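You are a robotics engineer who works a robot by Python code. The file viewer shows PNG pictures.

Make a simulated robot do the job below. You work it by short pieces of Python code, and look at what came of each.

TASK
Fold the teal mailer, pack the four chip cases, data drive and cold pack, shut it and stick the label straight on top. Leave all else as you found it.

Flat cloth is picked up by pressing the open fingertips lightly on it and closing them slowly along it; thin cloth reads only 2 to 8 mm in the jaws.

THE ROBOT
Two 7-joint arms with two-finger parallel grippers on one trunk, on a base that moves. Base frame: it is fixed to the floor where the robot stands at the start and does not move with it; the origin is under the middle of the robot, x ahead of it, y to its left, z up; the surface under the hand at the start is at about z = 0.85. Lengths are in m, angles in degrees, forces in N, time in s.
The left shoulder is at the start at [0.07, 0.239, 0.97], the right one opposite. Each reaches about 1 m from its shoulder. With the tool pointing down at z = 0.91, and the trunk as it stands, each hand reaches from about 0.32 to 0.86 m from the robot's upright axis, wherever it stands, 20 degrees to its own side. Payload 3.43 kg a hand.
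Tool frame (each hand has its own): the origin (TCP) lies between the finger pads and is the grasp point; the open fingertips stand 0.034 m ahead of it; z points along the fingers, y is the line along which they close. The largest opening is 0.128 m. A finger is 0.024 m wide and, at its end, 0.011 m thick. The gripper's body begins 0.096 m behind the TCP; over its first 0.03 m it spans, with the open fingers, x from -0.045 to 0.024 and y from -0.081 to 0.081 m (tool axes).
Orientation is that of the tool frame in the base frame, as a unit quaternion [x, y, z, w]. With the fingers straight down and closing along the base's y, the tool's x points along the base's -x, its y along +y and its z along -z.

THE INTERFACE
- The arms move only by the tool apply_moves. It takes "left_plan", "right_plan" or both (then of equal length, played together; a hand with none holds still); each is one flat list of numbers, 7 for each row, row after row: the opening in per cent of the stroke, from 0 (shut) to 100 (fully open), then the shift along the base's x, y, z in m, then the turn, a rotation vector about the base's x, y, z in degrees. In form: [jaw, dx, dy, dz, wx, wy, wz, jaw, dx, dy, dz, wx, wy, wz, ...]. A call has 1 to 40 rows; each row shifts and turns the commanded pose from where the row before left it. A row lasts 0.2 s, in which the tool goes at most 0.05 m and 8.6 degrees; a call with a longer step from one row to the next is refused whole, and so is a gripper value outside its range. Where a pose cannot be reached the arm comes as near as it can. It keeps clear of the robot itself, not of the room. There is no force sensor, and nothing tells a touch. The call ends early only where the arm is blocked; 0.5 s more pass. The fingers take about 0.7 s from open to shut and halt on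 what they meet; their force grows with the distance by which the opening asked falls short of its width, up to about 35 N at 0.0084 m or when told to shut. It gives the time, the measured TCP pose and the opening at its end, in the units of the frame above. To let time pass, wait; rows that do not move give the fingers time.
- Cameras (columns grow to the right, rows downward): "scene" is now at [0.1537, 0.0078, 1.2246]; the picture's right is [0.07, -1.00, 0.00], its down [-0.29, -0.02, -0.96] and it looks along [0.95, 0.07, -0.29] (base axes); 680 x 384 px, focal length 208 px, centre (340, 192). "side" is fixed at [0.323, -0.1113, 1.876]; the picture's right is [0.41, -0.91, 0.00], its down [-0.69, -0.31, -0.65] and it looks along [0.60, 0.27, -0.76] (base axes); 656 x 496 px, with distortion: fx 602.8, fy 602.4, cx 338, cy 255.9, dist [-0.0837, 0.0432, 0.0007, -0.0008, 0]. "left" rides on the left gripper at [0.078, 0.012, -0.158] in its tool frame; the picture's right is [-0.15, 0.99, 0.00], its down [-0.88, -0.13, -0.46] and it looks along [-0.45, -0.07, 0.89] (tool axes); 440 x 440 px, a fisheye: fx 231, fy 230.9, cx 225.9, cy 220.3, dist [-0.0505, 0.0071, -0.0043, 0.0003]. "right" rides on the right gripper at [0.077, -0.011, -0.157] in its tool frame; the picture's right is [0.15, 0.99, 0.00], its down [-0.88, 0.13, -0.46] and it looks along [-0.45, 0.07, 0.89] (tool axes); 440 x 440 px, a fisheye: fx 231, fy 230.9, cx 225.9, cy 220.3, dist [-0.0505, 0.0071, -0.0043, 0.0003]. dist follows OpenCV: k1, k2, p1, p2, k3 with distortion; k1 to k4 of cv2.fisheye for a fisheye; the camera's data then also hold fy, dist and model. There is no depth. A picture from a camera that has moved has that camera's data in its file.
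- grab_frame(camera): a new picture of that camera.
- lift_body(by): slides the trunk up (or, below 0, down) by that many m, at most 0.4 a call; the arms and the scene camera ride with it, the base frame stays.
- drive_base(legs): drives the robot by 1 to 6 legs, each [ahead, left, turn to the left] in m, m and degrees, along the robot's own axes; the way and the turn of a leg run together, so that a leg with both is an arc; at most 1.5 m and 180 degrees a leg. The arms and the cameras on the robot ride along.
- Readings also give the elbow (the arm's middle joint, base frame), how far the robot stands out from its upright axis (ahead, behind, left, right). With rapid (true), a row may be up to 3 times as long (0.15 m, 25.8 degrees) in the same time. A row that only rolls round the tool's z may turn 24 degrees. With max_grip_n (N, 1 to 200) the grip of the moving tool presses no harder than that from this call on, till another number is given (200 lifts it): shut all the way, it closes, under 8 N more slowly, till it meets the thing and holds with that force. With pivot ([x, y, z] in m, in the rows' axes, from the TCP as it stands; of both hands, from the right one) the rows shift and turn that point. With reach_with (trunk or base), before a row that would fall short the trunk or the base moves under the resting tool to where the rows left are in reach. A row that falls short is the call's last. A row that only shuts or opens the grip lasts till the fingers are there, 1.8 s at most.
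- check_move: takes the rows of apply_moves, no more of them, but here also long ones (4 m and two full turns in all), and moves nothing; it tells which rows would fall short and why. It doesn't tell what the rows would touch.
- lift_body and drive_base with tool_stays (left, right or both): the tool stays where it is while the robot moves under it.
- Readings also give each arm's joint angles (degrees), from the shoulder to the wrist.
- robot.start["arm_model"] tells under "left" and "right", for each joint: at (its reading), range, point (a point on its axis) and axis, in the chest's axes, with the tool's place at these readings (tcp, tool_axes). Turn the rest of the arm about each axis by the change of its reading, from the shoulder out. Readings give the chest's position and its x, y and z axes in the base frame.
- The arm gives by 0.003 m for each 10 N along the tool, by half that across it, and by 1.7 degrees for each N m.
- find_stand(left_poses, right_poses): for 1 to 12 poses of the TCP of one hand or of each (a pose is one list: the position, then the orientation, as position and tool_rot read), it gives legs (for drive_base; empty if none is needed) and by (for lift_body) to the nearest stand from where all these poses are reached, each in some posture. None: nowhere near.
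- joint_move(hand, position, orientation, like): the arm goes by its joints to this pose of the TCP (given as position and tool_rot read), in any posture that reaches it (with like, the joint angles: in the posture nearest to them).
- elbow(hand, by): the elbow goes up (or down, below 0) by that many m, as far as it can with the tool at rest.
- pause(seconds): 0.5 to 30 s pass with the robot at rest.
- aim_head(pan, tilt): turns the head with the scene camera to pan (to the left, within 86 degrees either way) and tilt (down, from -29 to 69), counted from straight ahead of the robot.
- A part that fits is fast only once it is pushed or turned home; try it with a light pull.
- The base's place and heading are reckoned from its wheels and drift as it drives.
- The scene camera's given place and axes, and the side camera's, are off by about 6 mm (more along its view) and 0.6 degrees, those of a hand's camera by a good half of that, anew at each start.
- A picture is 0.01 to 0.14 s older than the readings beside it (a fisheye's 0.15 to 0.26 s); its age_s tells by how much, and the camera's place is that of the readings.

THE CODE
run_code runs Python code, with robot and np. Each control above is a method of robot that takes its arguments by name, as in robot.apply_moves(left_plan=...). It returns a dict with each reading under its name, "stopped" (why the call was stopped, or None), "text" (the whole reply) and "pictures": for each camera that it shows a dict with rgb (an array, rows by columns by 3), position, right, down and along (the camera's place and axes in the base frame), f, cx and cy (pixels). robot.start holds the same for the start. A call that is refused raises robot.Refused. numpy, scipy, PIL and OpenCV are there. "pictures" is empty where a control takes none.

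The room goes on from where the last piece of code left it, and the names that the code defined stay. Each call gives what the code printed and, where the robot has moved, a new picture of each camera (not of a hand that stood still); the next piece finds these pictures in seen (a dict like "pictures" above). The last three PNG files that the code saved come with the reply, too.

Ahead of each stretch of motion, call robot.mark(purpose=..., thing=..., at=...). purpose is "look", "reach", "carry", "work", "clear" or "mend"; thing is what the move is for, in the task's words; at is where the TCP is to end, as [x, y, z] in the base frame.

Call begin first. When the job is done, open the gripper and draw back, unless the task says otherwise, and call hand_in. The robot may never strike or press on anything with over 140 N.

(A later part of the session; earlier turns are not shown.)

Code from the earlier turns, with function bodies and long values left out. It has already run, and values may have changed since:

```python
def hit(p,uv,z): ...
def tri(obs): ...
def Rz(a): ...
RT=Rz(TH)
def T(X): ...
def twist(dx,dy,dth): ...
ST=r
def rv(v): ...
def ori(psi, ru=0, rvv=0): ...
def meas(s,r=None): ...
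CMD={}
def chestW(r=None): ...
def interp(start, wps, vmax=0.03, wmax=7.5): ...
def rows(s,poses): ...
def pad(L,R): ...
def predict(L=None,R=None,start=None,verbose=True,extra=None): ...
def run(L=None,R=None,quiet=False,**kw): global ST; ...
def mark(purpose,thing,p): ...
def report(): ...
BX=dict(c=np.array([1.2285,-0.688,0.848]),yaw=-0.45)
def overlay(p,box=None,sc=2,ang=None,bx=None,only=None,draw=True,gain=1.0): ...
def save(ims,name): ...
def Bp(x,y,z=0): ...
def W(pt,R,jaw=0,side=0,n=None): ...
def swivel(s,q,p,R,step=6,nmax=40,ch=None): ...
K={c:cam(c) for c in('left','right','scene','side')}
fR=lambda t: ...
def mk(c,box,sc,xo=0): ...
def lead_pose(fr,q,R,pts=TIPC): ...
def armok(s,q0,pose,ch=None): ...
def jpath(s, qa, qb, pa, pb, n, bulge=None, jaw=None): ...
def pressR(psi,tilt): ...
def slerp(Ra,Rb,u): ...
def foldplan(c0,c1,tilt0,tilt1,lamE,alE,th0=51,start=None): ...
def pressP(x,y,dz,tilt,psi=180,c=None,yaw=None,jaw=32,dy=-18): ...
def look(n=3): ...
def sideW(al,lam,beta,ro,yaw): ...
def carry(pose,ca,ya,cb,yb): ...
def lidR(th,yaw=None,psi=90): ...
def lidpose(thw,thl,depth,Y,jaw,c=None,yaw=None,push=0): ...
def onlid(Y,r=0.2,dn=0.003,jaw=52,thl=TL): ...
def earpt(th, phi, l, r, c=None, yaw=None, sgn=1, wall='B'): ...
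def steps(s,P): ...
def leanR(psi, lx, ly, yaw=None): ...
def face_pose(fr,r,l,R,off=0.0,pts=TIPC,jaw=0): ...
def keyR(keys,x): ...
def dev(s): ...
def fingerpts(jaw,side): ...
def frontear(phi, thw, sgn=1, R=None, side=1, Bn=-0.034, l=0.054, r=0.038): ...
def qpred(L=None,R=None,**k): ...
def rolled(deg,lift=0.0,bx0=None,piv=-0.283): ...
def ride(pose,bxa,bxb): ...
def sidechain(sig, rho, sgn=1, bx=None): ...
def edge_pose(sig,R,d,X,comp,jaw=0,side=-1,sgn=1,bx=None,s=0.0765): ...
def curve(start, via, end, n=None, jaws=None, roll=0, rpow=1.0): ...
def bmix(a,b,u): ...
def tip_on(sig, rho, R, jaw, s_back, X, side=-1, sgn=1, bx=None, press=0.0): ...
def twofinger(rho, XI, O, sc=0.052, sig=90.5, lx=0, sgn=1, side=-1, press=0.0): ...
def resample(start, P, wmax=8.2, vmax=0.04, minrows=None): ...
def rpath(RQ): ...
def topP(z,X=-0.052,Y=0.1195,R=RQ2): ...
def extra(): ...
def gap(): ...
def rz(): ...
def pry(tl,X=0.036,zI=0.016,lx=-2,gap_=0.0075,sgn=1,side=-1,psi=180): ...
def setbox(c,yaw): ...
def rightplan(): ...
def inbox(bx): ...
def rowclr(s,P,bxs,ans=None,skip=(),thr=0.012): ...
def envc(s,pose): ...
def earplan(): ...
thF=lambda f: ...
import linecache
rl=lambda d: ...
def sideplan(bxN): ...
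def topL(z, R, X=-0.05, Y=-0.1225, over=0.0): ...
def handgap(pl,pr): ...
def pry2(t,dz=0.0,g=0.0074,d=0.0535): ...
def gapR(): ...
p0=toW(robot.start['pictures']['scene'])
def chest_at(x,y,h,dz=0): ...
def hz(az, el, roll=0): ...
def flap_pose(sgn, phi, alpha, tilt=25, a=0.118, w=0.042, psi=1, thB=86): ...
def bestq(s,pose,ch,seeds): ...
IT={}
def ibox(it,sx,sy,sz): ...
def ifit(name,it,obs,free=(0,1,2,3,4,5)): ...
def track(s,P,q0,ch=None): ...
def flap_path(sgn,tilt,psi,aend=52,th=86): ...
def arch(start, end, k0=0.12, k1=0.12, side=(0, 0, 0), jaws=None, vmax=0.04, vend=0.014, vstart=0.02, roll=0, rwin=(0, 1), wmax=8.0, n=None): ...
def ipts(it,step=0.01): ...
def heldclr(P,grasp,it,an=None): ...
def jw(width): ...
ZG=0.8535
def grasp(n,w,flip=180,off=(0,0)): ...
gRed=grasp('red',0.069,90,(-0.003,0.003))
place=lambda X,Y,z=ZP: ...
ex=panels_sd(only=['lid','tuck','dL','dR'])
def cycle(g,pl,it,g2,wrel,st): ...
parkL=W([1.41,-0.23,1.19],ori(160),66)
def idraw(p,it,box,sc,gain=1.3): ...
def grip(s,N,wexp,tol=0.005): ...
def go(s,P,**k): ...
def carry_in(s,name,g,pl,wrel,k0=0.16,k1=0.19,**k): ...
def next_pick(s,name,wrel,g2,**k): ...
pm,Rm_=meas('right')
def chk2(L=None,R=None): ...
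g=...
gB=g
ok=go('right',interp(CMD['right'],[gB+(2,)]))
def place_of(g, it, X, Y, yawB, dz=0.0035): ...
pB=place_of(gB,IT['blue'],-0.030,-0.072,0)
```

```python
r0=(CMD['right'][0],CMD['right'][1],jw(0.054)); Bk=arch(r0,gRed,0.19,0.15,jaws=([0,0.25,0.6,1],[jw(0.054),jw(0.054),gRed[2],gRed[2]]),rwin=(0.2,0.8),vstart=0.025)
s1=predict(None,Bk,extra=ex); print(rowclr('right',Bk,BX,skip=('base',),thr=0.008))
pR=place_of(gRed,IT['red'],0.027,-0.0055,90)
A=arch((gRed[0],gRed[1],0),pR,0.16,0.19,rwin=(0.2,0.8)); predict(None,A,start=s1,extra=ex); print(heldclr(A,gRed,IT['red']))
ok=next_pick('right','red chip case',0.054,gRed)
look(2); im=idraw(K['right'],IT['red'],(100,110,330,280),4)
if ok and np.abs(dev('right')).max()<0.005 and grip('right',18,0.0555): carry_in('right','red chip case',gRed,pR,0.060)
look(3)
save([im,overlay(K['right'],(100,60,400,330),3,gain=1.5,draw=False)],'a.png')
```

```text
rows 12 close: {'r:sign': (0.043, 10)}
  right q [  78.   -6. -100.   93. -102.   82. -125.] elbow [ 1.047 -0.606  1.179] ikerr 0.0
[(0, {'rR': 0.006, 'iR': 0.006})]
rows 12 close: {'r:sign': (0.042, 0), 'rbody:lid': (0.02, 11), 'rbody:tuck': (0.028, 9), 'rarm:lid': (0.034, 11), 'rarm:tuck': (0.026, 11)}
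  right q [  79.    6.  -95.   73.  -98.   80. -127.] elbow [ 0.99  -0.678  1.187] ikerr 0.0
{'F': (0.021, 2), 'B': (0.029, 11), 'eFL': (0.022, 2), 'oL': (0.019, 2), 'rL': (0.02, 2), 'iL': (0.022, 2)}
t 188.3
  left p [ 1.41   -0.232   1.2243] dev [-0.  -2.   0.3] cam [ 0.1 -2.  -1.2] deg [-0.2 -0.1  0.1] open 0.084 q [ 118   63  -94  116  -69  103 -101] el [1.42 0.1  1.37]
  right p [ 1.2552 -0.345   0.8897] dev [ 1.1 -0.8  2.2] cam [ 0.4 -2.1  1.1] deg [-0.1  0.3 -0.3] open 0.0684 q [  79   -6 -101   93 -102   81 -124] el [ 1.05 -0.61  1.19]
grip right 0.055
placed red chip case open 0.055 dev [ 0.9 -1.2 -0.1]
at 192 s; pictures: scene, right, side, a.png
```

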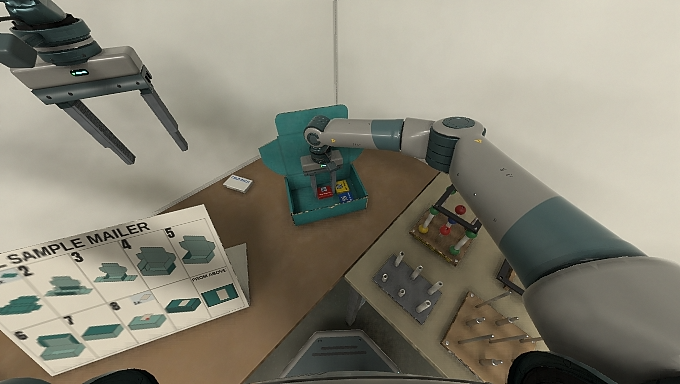

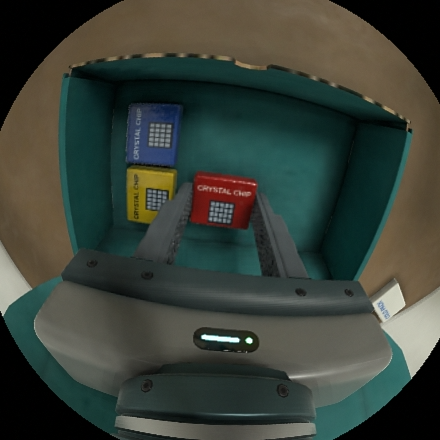

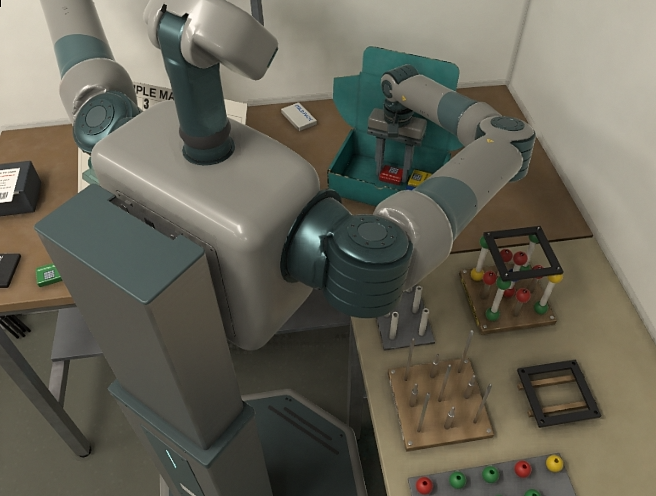

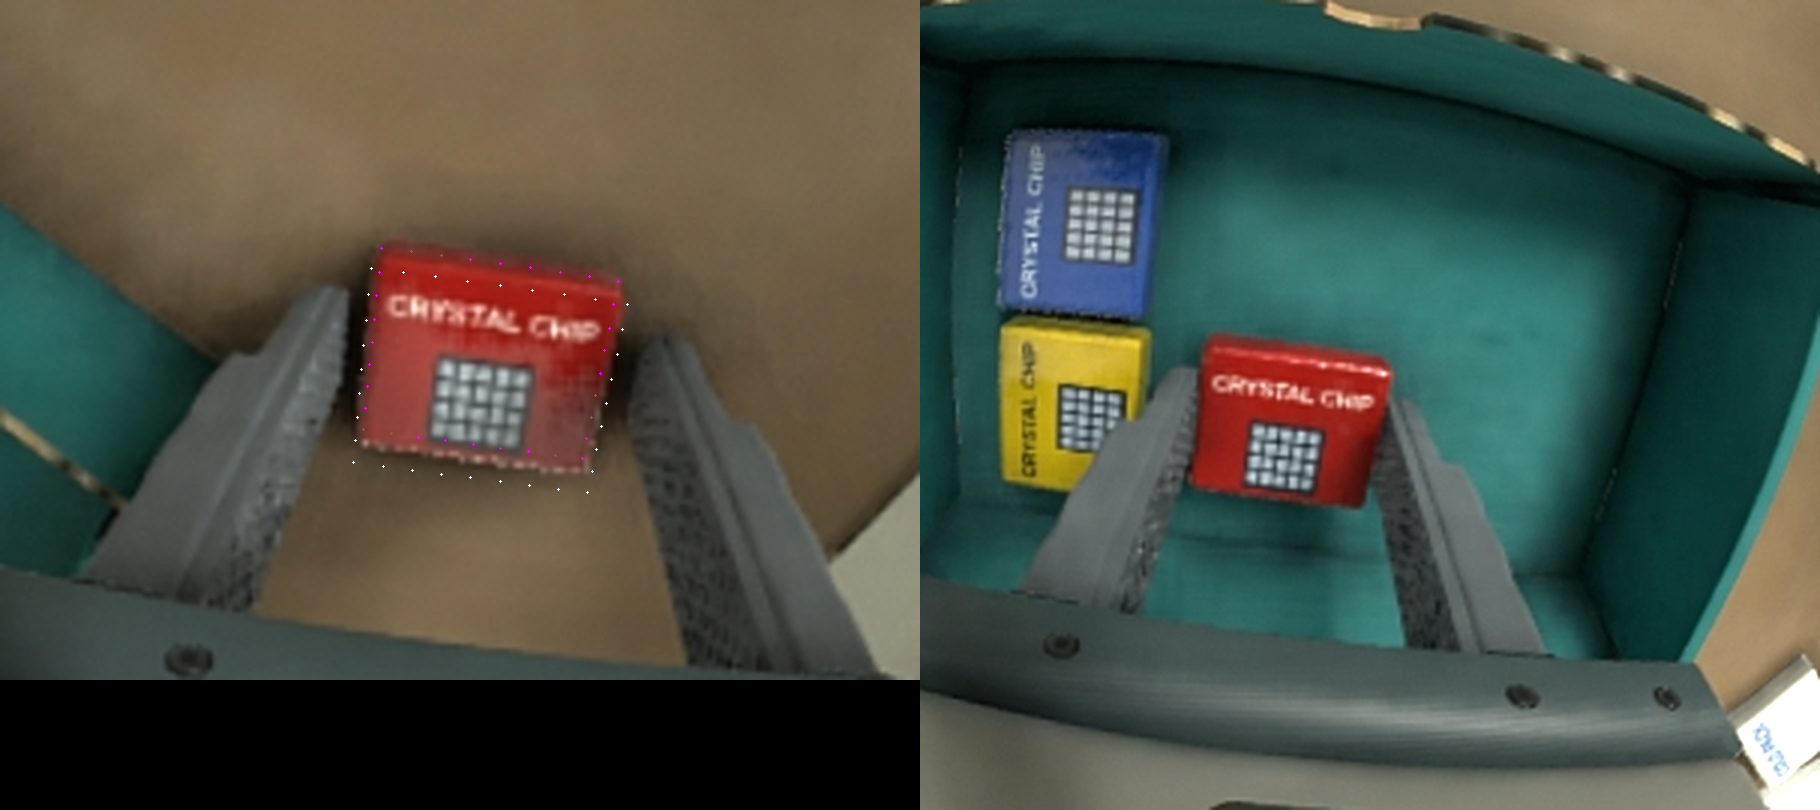

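```python
print('cables floor',hit(p0,[[5,376],[50,368],[85,348],[110,322]],0).round(2))
IT['green']=dict(c=np.array([1.105,0.228]),yaw=104.,d=np.array([0.055,0.047,0.017])); IT['drive']=dict(c=np.array([1.13,0.34]),yaw=-8.,d=np.array([0.095,0.06,0.009]))
gG=grasp('green',0.078,90); gD=grasp('drive',0.085)
def move_with(pose,sa,sb):
    Q=Rz(np.radians(sb[2]-sa[2])); return (np.array([sb[0],sb[1],0])+Q@(pose[0]-[sa[0],sa[1],0]),Q@pose[1],pose[2])
SA_=(0.814,-0.159,-43.8)
parkR=W([1.13,-0.55,1.15],ori(140),61)
r0=(CMD['right'][0],CMD['right'][1],jw(0.060)); Rw=arch(r0,parkR,0.2,np.array([0.05,0,-0.05]),jaws=([0,0.3,0.7,1],[jw(0.06),jw(0.06),61,61]),vend=0.03,vstart=0.025)
s1=predict(None,Rw,extra=ex); print(rowclr('right',Rw,BX,skip=('base',),thr=0.012))
for SB_ in((0.76,-0.09,25),(0.72,0.0,18),(0.72,0.06,10),(0.74,0.10,0)):
    ch=chest_at(*SB_); print(SB_)
    for s,pk,g,q0 in(('left',parkL,gD,s1['left'][1]),('right',parkR,gG,s1['right'][1])):
        st_=move_with(pk,SA_,SB_); P=arch(st_,g,np.array([0,0,-0.02]),0.15); em,mm,cm,Q=track(s,P,q0,ch)
        camp=g[0]+g[1]@[0.11,0,-0.18]; print('  ',s,(st_[0]+st_[1][:,2]*0.034).round(2),len(P),'err %.3f marg %d clr %.3f'%(em,mm,cm),Q[-1].round(),'cam fwd',((camp-ch[0])@ch[1]).round(2),min(min(envc(s,p).values(),default=1) for p in P))
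```

```text
cables floor [[ 1.62  1.09  0.  ]
 [ 1.56  0.92 -0.  ]
 [ 1.63  0.81  0.  ]
 [ 1.79  0.76  0.  ]]
rows 10 close: {'rbody:lid': (0.022, 0), 'rbody:tuck': (0.027, 0), 'rarm:lid': (0.053, 0), 'rarm:tuck': (0.028, 0)}
  right q [102.  26. -82. 112. -74.  98. -96.] elbow [ 0.87  -0.759  1.363] ikerr 0.0
[]
(0.76, -0.09, 25)
   left [1.04 0.44 1.19] 11 err 0.000 marg 14 clr 0.310 [  84.   46. -106.  114. -103.   73. -142.] cam fwd [ 0.43  0.29 -0.2 ] 1
   right [1.24 0.06 1.15] 11 err 0.000 marg 18 clr 0.061 [  80.   -3. -102.   97. -102.   80.  -67.] cam fwd [ 0.34  0.16 -0.2 ] 1
(0.72, 0.0, 18)
   left [1.06 0.49 1.19] 11 err 0.000 marg 14 clr 0.310 [  84.   42. -107.  118. -104.   74. -128.] cam fwd [ 0.4   0.24 -0.2 ] 1
   right [1.21 0.09 1.15] 10 err 0.000 marg 18 clr 0.072 [  80.    3. -102.  105. -104.   81.  -72.] cam fwd [ 0.33  0.1  -0.2 ] 1
(0.72, 0.06, 10)
   left [1.13 0.5  1.19] 11 err 0.000 marg 14 clr 0.310 [  84.   45. -108.  126. -108.   74. -114.] cam fwd [ 0.35  0.24 -0.2 ] 1
   right [1.22 0.08 1.15] 11 err 0.000 marg 18 clr 0.080 [  79.    2. -103.  109. -105.   81.  -75.] cam fwd [ 0.3   0.09 -0.2 ] 1
(0.74, 0.1, 0)
   left [1.22 0.46 1.19] 11 err 0.000 marg 4 clr 0.310 [  82.   52. -111.  136. -113.   75. -101.] cam fwd [ 0.28  0.25 -0.2 ] 1
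   right [1.24 0.04 1.15] 11 err 0.000 marg 18 clr 0.089 [  79.   -3. -104.  110. -105.   81.  -78.] cam fwd [ 0.26  0.1  -0.2 ] 1
at 192 s; pictures: none, as the robot has not moved
```

```python
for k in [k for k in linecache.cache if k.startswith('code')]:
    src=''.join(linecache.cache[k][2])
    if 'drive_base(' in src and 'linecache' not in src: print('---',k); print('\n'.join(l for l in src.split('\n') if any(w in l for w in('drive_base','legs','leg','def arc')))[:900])
print([k for k in ST.keys()])
```

```text
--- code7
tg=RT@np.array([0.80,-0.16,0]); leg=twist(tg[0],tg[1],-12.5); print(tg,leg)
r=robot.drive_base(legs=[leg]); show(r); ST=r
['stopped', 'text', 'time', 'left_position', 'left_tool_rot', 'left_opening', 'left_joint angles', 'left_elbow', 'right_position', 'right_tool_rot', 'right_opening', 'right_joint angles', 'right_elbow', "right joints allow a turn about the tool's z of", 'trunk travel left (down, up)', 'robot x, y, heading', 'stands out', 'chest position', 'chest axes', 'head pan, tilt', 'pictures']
at 192 s; pictures: none, as the robot has not moved
```

```python
def stance():
    x,y,h=ST['robot x, y, heading']; p=RT.T@np.array([x,y,0]); return (p[0],p[1],h-32.5)
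def drive_to(tg,thing,purpose,**k):
    global ST
    sa=stance(); d=Rz(-np.radians(sa[2]))@np.array([tg[0]-sa[0],tg[1]-sa[1],0]); leg=[float(x) for x in twist(d[0],d[1],tg[2]-sa[2])]
    mark(purpose[0],thing,move_with(CMD[purpose[1]],sa,tg)[0])
    ST=robot.drive_base(legs=[leg],**k); sb=stance(); print('leg',np.round(leg,3),'stopped',ST['stopped'],'t',ST['time'],'at',np.round(sb,3),extra())
    for s in CMD: CMD[s]=move_with(CMD[s],sa,sb)
    report(); return not ST['stopped']
mark('clear','red chip case',parkR[0]); ok=go('right',[r0]+Rw)
IT['yellowB']=None
SA_=stance(); BXA=dict(BX); BXA['c']=BX['c'].copy()
look(4); KA=dict(K)
if ok: drive_to((0.73,0.05,10),'green chip case and data drive',('reach','right'))
look(6)
save([overlay(K['scene'],sc=2,draw=False)],'a.png')
```

```text
t 195.1
  left p [ 1.4101 -0.2319  1.2242] dev [ 0.1 -1.9  0.2] cam [-0.3 -2.1 -0.1] deg [-0.2 -0.1  0.1] open 0.084 q [ 118   63  -94  116  -70  103 -102] el [1.42 0.1  1.37]
  right p [ 1.1318 -0.5528  1.1864] dev [ 1.8 -2.8  2.4] cam [ 0.8 -3.2  0.6] deg [ 0.1 -0.2  0.2] open 0.0777 q [103  26 -82 112 -74  98 -96] el [ 0.87 -0.76  1.37]
leg [-0.146  0.182 53.8  ] stopped None t 198.0 at [ 0.724  0.053 10.1  ] []
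  left p [1.1416 0.4896 1.2247] dev [ 9.  -3.2  0.7] cam [ 9.  -1.4 -1.2] deg [ 0.1  0.2 -0.2] open 0.084 q [ 118   63  -94  116  -70  103 -102] el [0.88 0.7  1.37]
  right p [1.2359 0.0766 1.1863] dev [ 9.8 -1.4  2.3] cam [ 9.1 -2.3 -0.5] deg [0.3 0.2 0. ] open 0.0777 q [103  26 -82 112 -74  98 -96] el [ 1.24 -0.26  1.36]
at 198 s; pictures: scene, right, left, side, a.png
```

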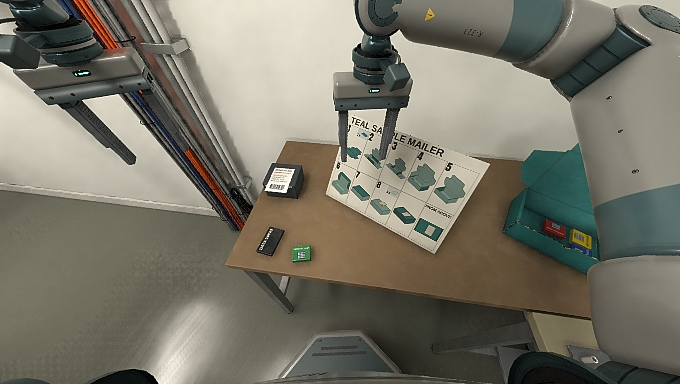

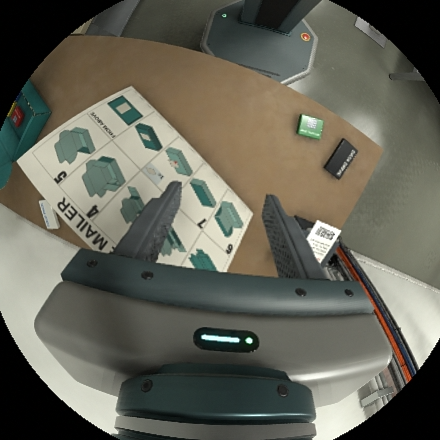

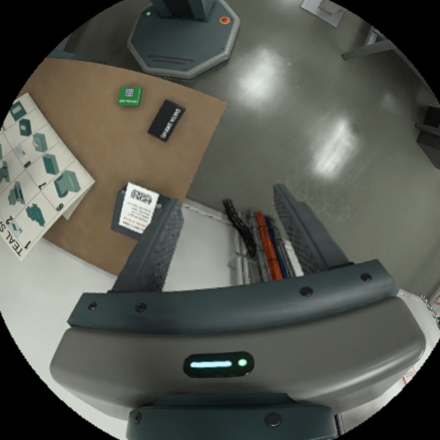

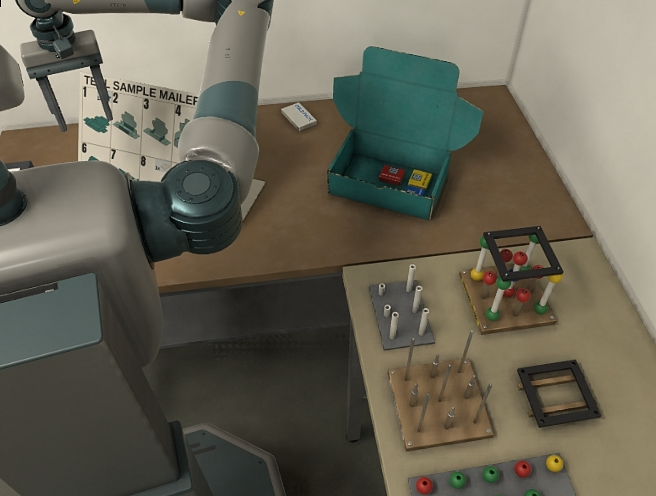

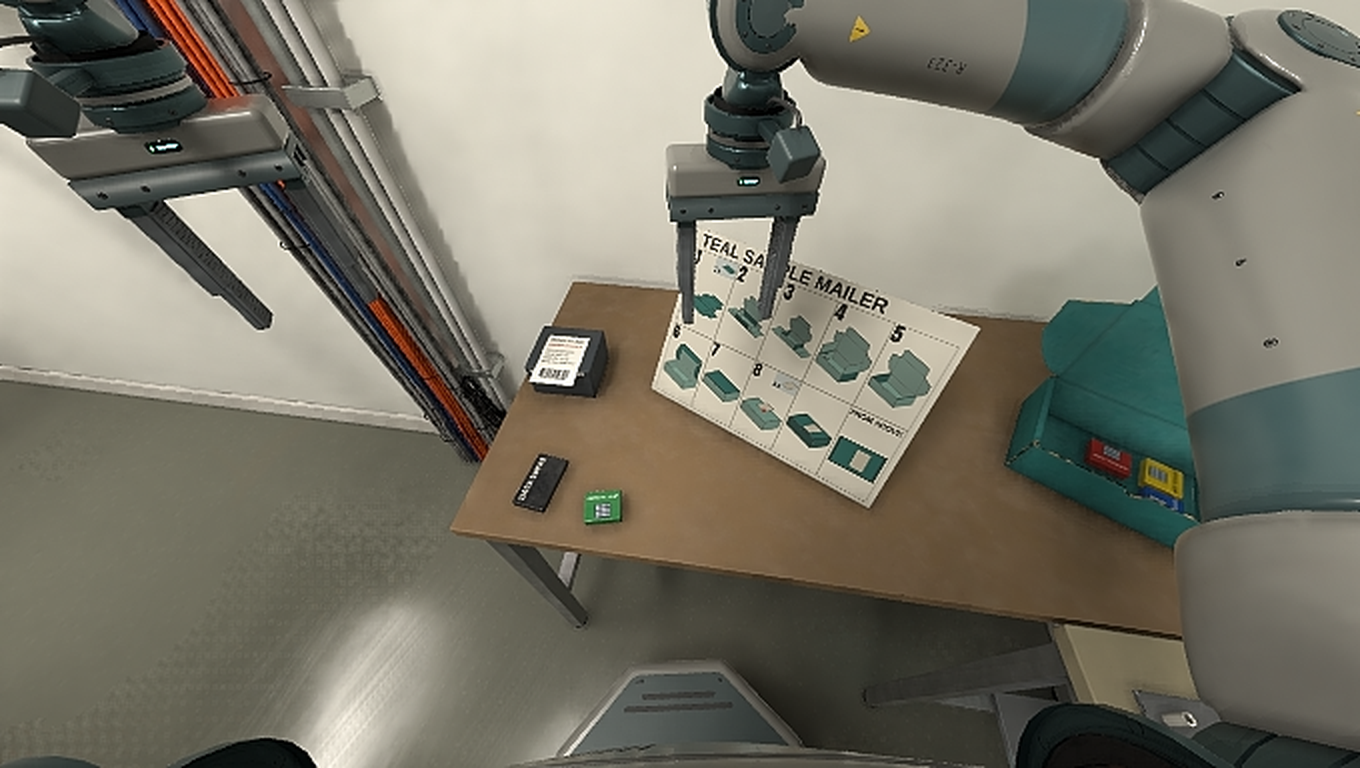

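```python
print(chestW()[0],stance())
KB=dict(K)
save([overlay(K['scene'],(250,220,320,270),9,draw=False,gain=1.3),overlay(K['left'],(110,78,195,148),7,draw=False,gain=1.5),overlay(K['right'],(290,105,365,185),7,draw=False,gain=1.5)],'a.png')
save([overlay(K['scene'],(255,155,310,205),12,draw=False,gain=1.2),overlay(K['left'],(103,175,173,245),9,draw=False,gain=1.2),overlay(K['right'],(295,210,350,275),9,draw=False,gain=1.2)],'b.png')
save([overlay(K['scene'],(490,135,610,285),5,gain=1.3)],'c.png')
```

```text
[0.7276 0.0538 1.2713] (np.float64(0.7235739142085384), np.float64(0.053147348729119796), 10.100000000000001)
at 198 s; pictures: a.png, b.png, c.png
```

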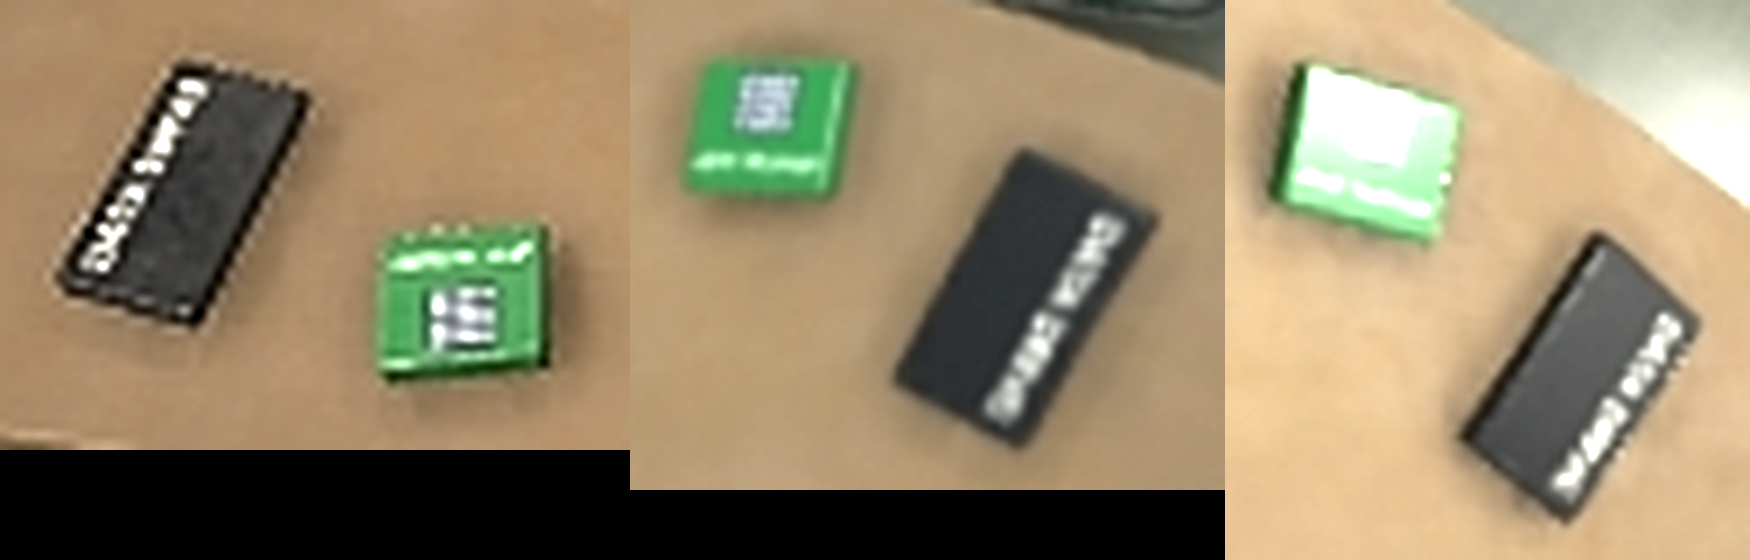

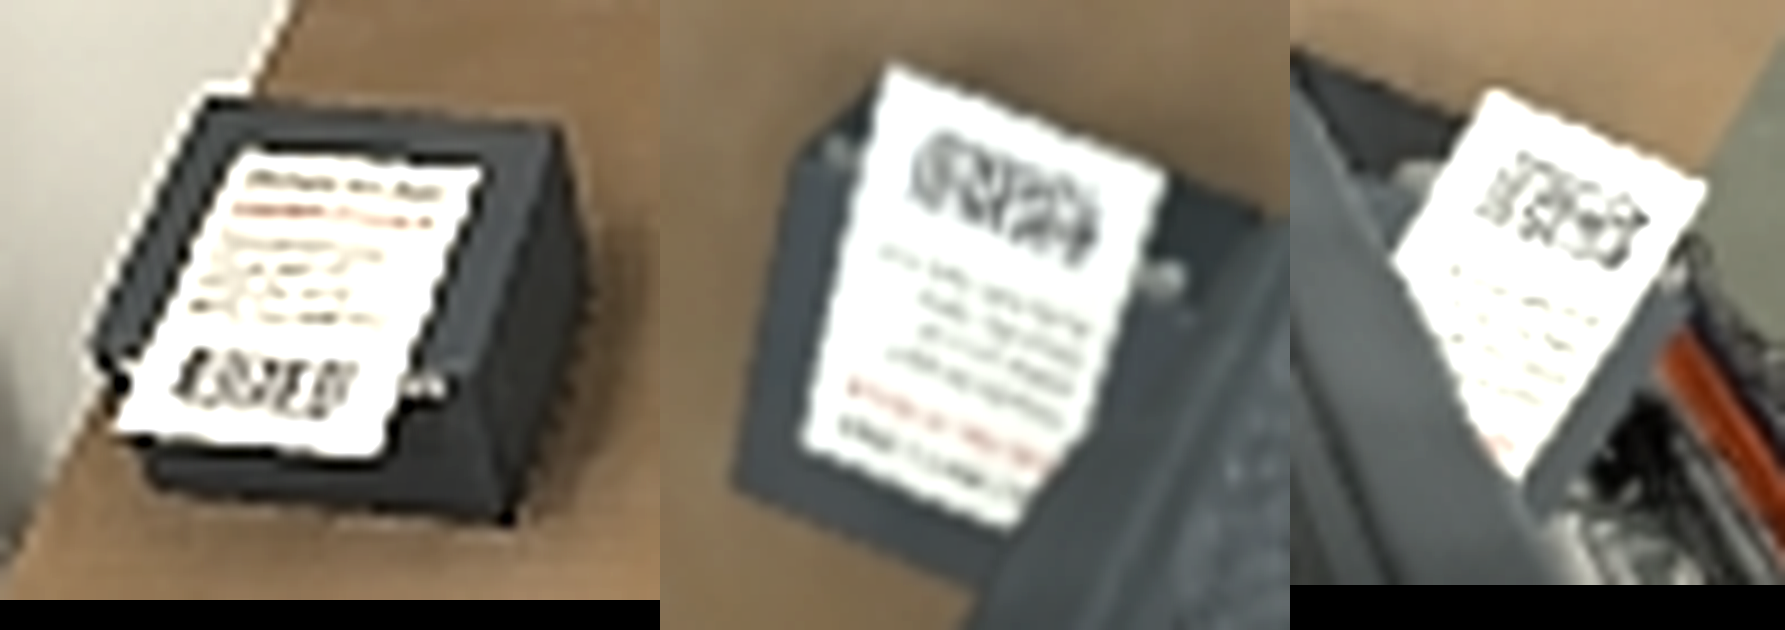

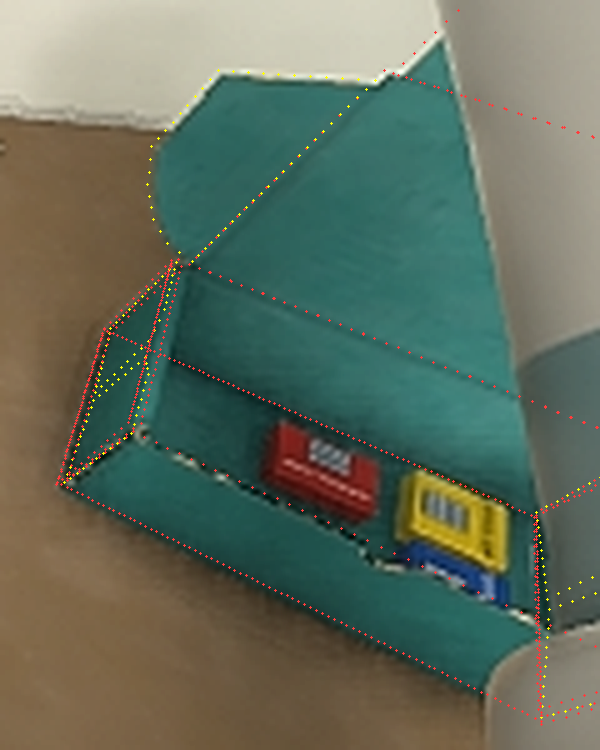

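```python
s_=mk('scene',(250,220),9); l_=mk('left',(110,78),7,630); r_=mk('right',(290,105),7,1225)
ifit('green',IT['green'],[(s_(385,235),1),(s_(542,221),1),(s_(541,358),1),(s_(377,370),1),(s_(550,370),0),(l_(706,54),1),(l_(846,58),1),(l_(829,200),1),(l_(682,192),1),(l_(860,64),0),(r_(1307,60),1),(r_(1468,104),1),(r_(1436,247),1),(r_(1283,206),1)])
ifit('drive',IT['drive'],[(s_(177,58),1),(s_(310,85),1),(s_(193,318),1),(s_(54,282),1),(s_(198,330),0),(l_(1021,144),1),(l_(1162,212),1),(l_(1022,452),1),(l_(891,381),1),(r_(1601,229),1),(r_(1705,319),1),(r_(1566,526),1),(r_(1457,433),0)])
s_=mk('scene',(255,155),12); l_=mk('left',(103,175),9,660); r_=mk('right',(295,210),9,1290)
LC={}
for n,o in dict(FR=[s_(380,460),l_(890,62),r_(1491,87)],FL=[s_(112,432),l_(1170,176),r_(1710,182)],BR=[s_(484,168),l_(798,441)],BL=[s_(243,150),l_(1012,533)],barR=[s_(440,388),l_(833,150),r_(1398,175)],barL=[s_(110,368),l_(1180,281),r_(1682,275)],dFR=[s_(470,370),l_(790,160)],dBR=[s_(556,120),l_(727,484)]).items():
    LC[n],e=tri(o); print(n,LC[n].round(4),e)
print('disp bottom FR',hit(K['scene'],s_(512,528)[1],0.849).round(3),'FL',hit(K['scene'],s_(150,492)[1],0.849).round(3))
```

```text
green c [1.1091 0.2295] yaw 103.7 d [0.055  0.0491 0.0101] res [ 0.1 -0.   0.3 -0.1  0.5 -0.1  0.2  0.3 -0.1 -0.2 -0.1  0.3  0.6 -0.1
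 -0.4 -0.5  0.2 -0.1  0.  -0.6  0.7  0.  -0.1  0.5  0.1  0.3 -0.2  0.2]
drive c [1.1375 0.3389] yaw -7.4 d [0.092  0.0537 0.0047] res [ 0.5  0.1  0.4  0.8  0.5  0.6  0.2  0.2  0.3 -0.1  0.  -0.4 -0.3  0.2
 -0.1 -0.1 -0.3 -0.2  0.6  0.3  0.   0.5  0.7  0.1  0.5  1.1]
FR [1.2852 0.3197 0.9172] [0.0001, 0.0003, 0.0004]
FL [1.2841 0.3983 0.9174] [0.0008, 0.0009, 0.0013]
BR [1.3997 0.3213 0.9216] [0.0008, 0.0008]
BL [1.3865 0.3905 0.9357] [0.0017, 0.0017]
barR [1.3156 0.3107 0.9156] [0.0007, 0.0005, 0.0007]
barL [1.3111 0.4097 0.9147] [0.0013, 0.001, 0.0005]
dFR [1.3184 0.3017 0.9224] [0.0006, 0.0006]
dBR [1.4213 0.3035 0.9242] [0.0008, 0.0008]
disp bottom FR [[1.317 0.301 0.849]] FL [[1.315 0.418 0.849]]
at 198 s; pictures: none, as the robot has not moved
```

```python
IT['green']['d']=np.array([0.055,0.047,0.016]); IT['drive']['d']=np.array([0.092,0.054,0.009])
for s,b in(('left',[0,-0.001,0]),('right',[0.0005,-0.002,0.001])):
    CMD[s]=(CMD[s][0]+dev(s)-b,CMD[s][1],CMD[s][2])
SB_=stance()
gD=W([*IT['drive']['c'],0.8518],ori(IT['drive']['yaw']+180),jw(0.082)); gG=grasp('green',0.08,90)
L1=arch(CMD['left'],gD,np.array([0,-0.04,-0.05]),0.14,vstart=0.03,vend=0.01)
s1=predict(L1,None)
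pkL=move_with(W([1.37,-0.34,1.17],ori(151),0),SA_,SB_); pkR=move_with(W([1.16,-0.56,1.15],ori(151),0),SA_,SB_)
L2=arch((gD[0],gD[1],0),pkL,0.12,np.array([0,0,-0.08]),vend=0.03)
R2=[CMD['right']]*2+arch(CMD['right'],gG,np.array([-0.03,0,-0.08]),0.12,vstart=0.03)
s2=predict(L2,R2,start=s1)
R3=arch((gG[0],gG[1],0),pkR,0.14,np.array([-0.03,0,-0.06]),vend=0.03)
s3=predict(None,R3,start=s2); print(len(L1),len(L2),len(R2),len(R3))
print(chk2(L1,None))
```

```text
rows 11 close: {}
  left q [  84.   46. -109.  125. -108.   74. -114.] elbow [1.014 0.637 1.225] ikerr 0.0
rows 13 close: {}
  left q [ 113.   49.  -94.  112.  -71.   97. -101.] elbow [0.976 0.646 1.391] ikerr 0.0
  right q [  79.    1. -103.  108. -105.   81.  -74.] elbow [ 1.244 -0.075  1.182] ikerr 0.0001
rows 10 close: {}
  right q [ 102.   23.  -82.  106.  -76.   99. -110.] elbow [ 1.25  -0.237  1.362] ikerr 0.0
11 9 13 10
every row is in reach
at 198 s; pictures: scene, side
```

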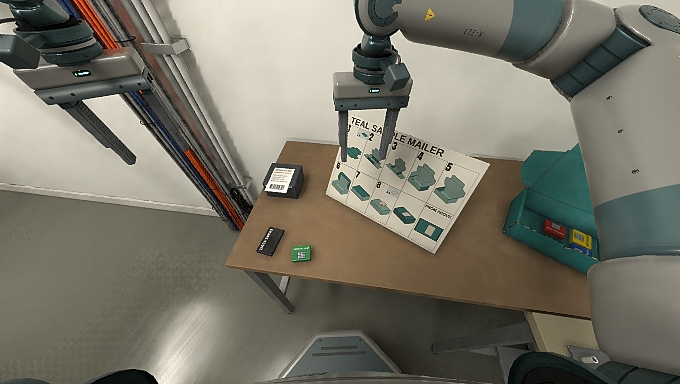

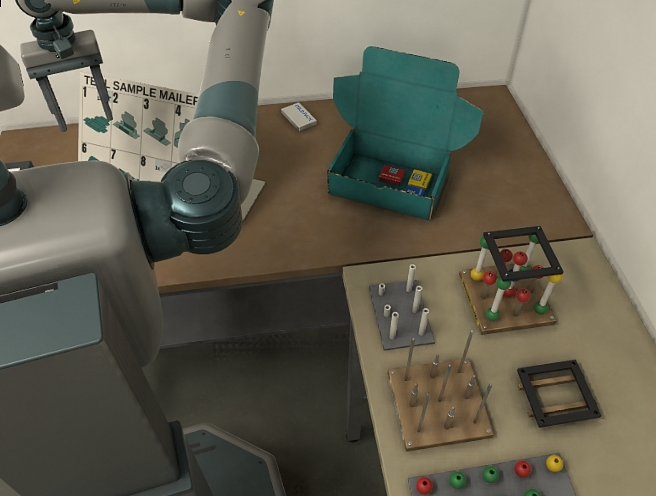

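```python
mark('reach','data drive',gD[0]); ok=go('left',L1,max_grip_n=18)
look(3); save([idraw(K['left'],IT['drive'],(110,100,340,300),4)],'a.png')
```

```text
t 201.2
  left p [1.1361 0.3386 0.8855] dev [-1.3 -0.3 -0.3] cam [-2.  -0.5 -0.4] deg [ 0.   0.1 -0.1] open 0.0819 q [  84   46 -109  126 -108   74 -114] el [1.01 0.64 1.23]
  right p [1.2343 0.0772 1.1868] dev [-0.8 -1.   2.9] cam [-2.1 -1.6 -0.2] deg [0.1 0.1 0. ] open 0.0777 q [103  26 -82 112 -74  98 -96] el [ 1.24 -0.26  1.36]
at 201 s; pictures: scene, left, side, a.png
```

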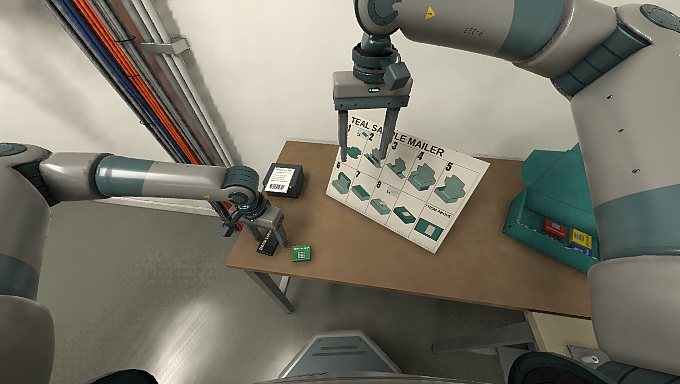

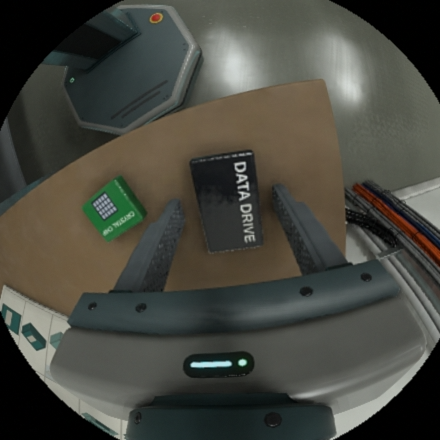

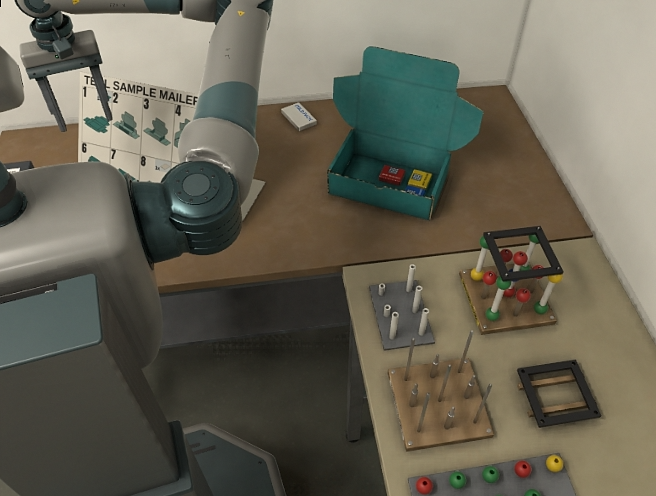

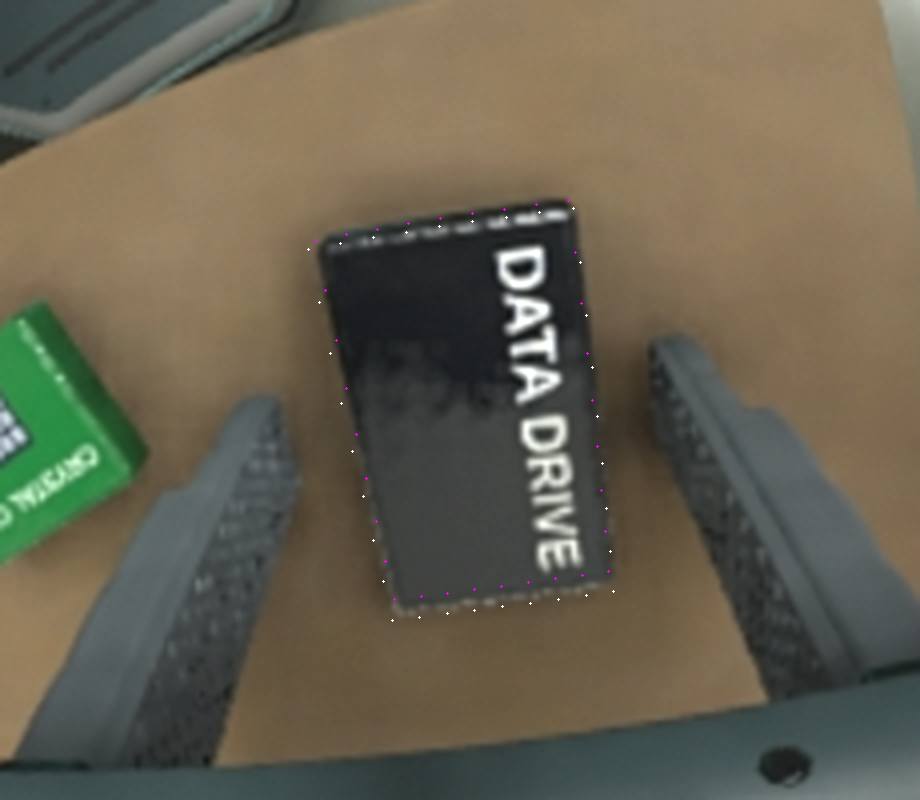

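```python
im0=idraw(K['left'],IT['green'],(70,160,170,260),5)
if grip('left',18,0.053):
    mark('reach','green chip case',gG[0]); ok=run(L2,R2,max_grip_n=18)
look(3); save([im0,idraw(K['right'],IT['green'],(110,100,340,300),3),overlay(K['left'],(110,100,340,300),3,draw=False)],'a.png')
```

```text
grip left 0.0534
t 206.0
  left p [1.1944 0.3968 1.2037] dev [-3.4  1.1 -0.3] cam [-2.   1.1 -0.2] deg [-0.1  0.1 -0.3] open 0.0 q [ 113   49  -94  113  -70   97 -101] el [0.97 0.65 1.39]
  right p [1.1078 0.2281 0.8899] dev [-1.4 -1.4  2.4] cam [-1.1 -0.8  1.7] deg [-0.2  0.3  0.3] open 0.0796 q [  79    2 -102  109 -105   82  -74] el [ 1.24 -0.08  1.18]
at 206 s; pictures: scene, right, left, side, a.png
```

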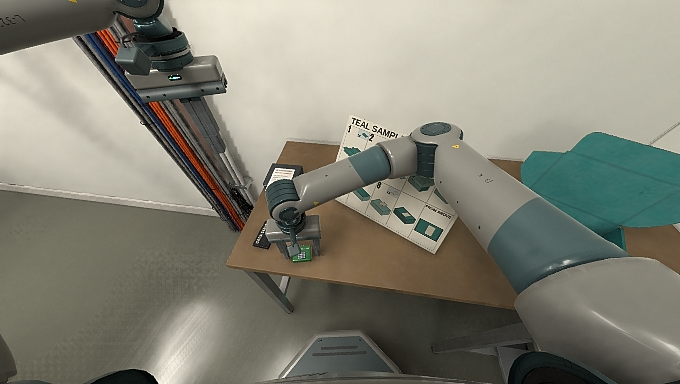

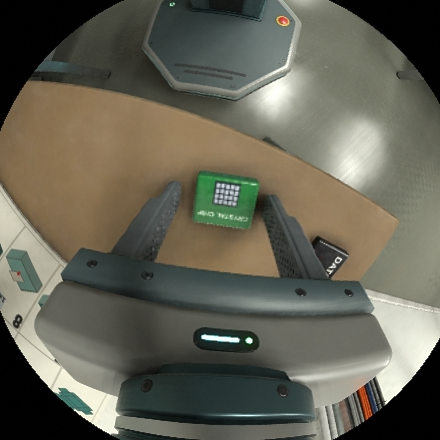

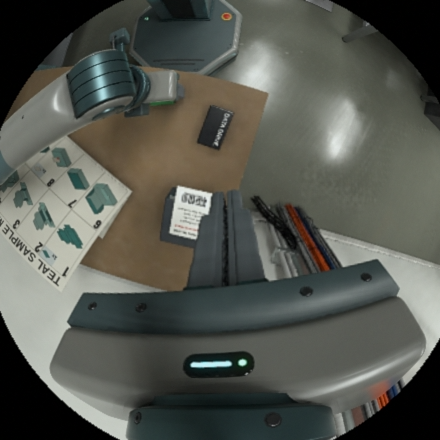

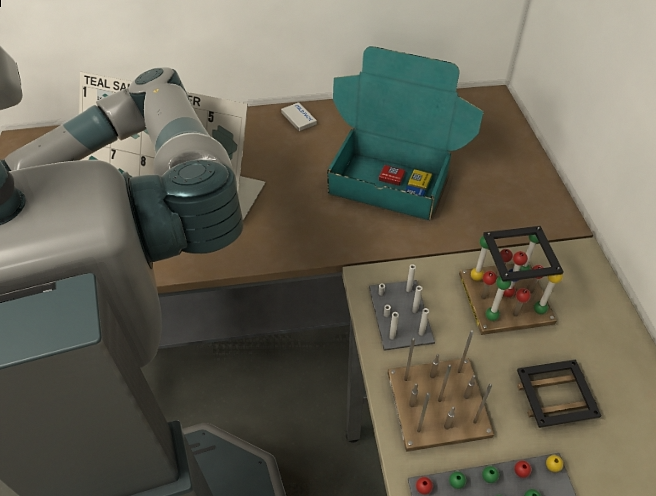

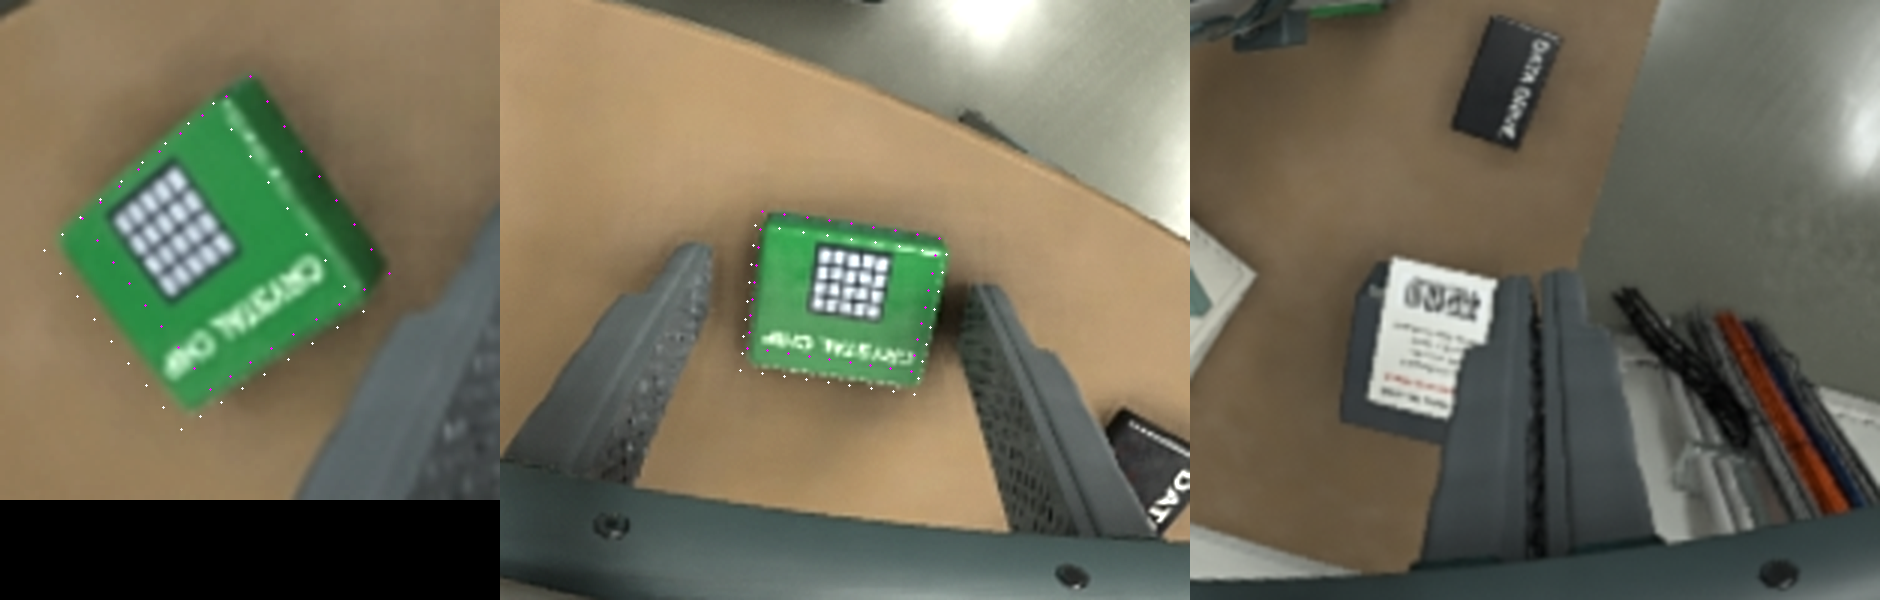

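```python
l_=mk('left',(110,100),3,1190)
old=dict(IT['drive'])
ifit('drive',dict(IT['drive'],d=np.array([0.092,0.054,0.0047])),[(l_(1492,15),1),(l_(1561,33),1),(l_(1518,151),1),(l_(1451,129),1)],free=(0,1,2))
print(old)
save([overlay(KB['left'],(140,90,195,148),8,draw=False,gain=1.6),overlay(K['left'],(185,95,245,160),8,draw=False,gain=1.6),overlay(K['right'],(295,220,365,295),7,draw=False,gain=1.8)],'a.png')
```

```text
drive c [1.1571 0.3605] yaw -3.4 d [0.092  0.054  0.0047] res [-0.7 -0.8  0.3  0.9  0.6 -0.  -0.3 -0.1]
{'c': array([1.1375, 0.3389]), 'yaw': np.float64(-7.3715509743503675), 'd': array([0.092, 0.054, 0.009])}
at 206 s; pictures: a.png
```

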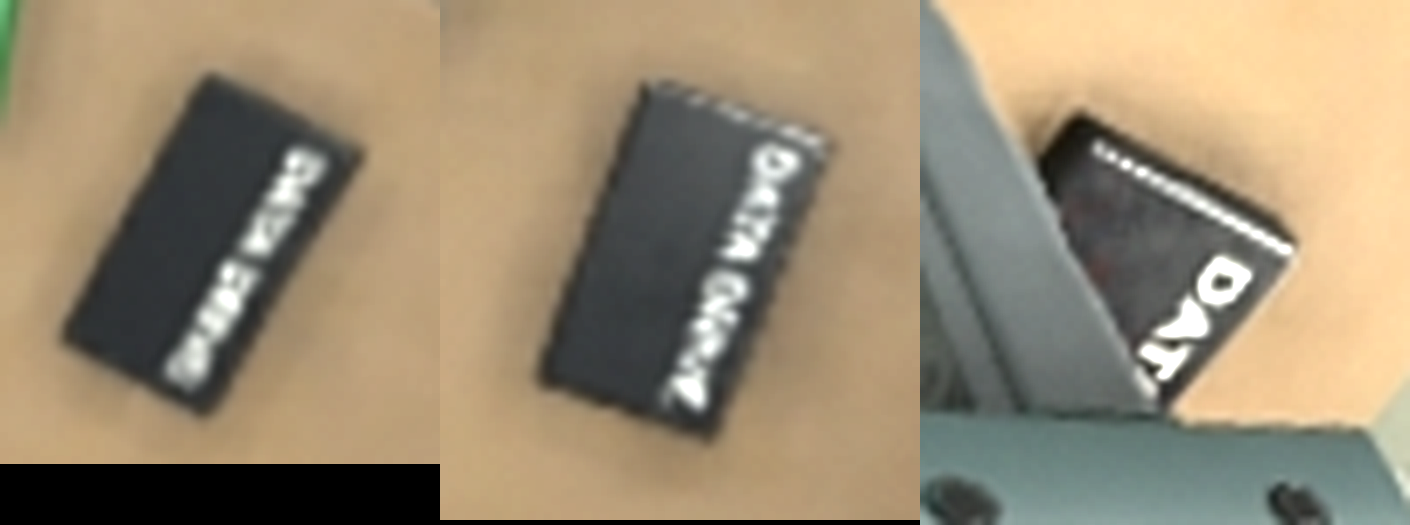

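```python
IT['drive']['d']=np.array([0.092,0.054,0.009])
gG=(gG[0]+[0,0.0015,-0.0035],gG[1],gG[2])
ok=go('right',[gG],quiet=True); print(dev('right'))
if grip('right',22,0.055):
    gD=W([IT['drive']['c'][0]-0.001,IT['drive']['c'][1],0.848],ori(IT['drive']['yaw']+180),jw(0.080))
    hov=(gD[0]+[0,0,0.008],gD[1],gD[2])
    R3=arch((gG[0],gG[1],0),pkR,0.14,np.array([-0.03,0,-0.06]),vend=0.03,vstart=0.012)
    L3=[(CMD['left'][0],CMD['left'][1],30)][:0]+arch(CMD['left'],hov,np.array([0,0,-0.08]),0.12,vstart=0.015,vend=0.012,n=13,jaws=([0,0.3,1],[20,gD[2],gD[2]]))
    predict(L3,R3)
    mark('mend','data drive',gD[0]); ok=run(L3,R3,max_grip_n=22)
    z=[dev('left')[2]]
    look(3); im=idraw(K['left'],IT['drive'],(110,100,340,300),3)
    save([im,overlay(K['right'],(110,100,340,300),3,draw=False)],'a.png'); print(z)
```

```text
[-0.0018 -0.0006  0.001 ]
grip right 0.055
rows 13 close: {'hands': (0.052, 4)}
  left q [  84.   47. -108.  122. -106.   74. -116.] elbow [1.006 0.645 1.23 ] ikerr 0.0
  right q [ 102.   23.  -83.  106.  -76.   98. -110.] elbow [ 1.249 -0.237  1.364] ikerr 0.0
t 211.4
  left p [1.1525 0.3625 0.8907] dev [-3.7  2.   0.7] cam [-2.1  1.3  0.6] deg [ 0.1 -0.  -0.2] open 0.08 q [  83   48 -107  123 -107   74 -115] el [1.   0.65 1.23]
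  right p [1.2506 0.0948 1.1888] dev [-1.3 -1.5  4.8] cam [-3.7 -2.4  3.6] deg [ 0.1  0.4 -0. ] open 0.0552 q [ 102   24  -81  107  -76   99 -109] el [ 1.25 -0.24  1.36]
[np.float64(0.0006302280674529426)]
at 211 s; pictures: scene, right, left, side, a.png
```

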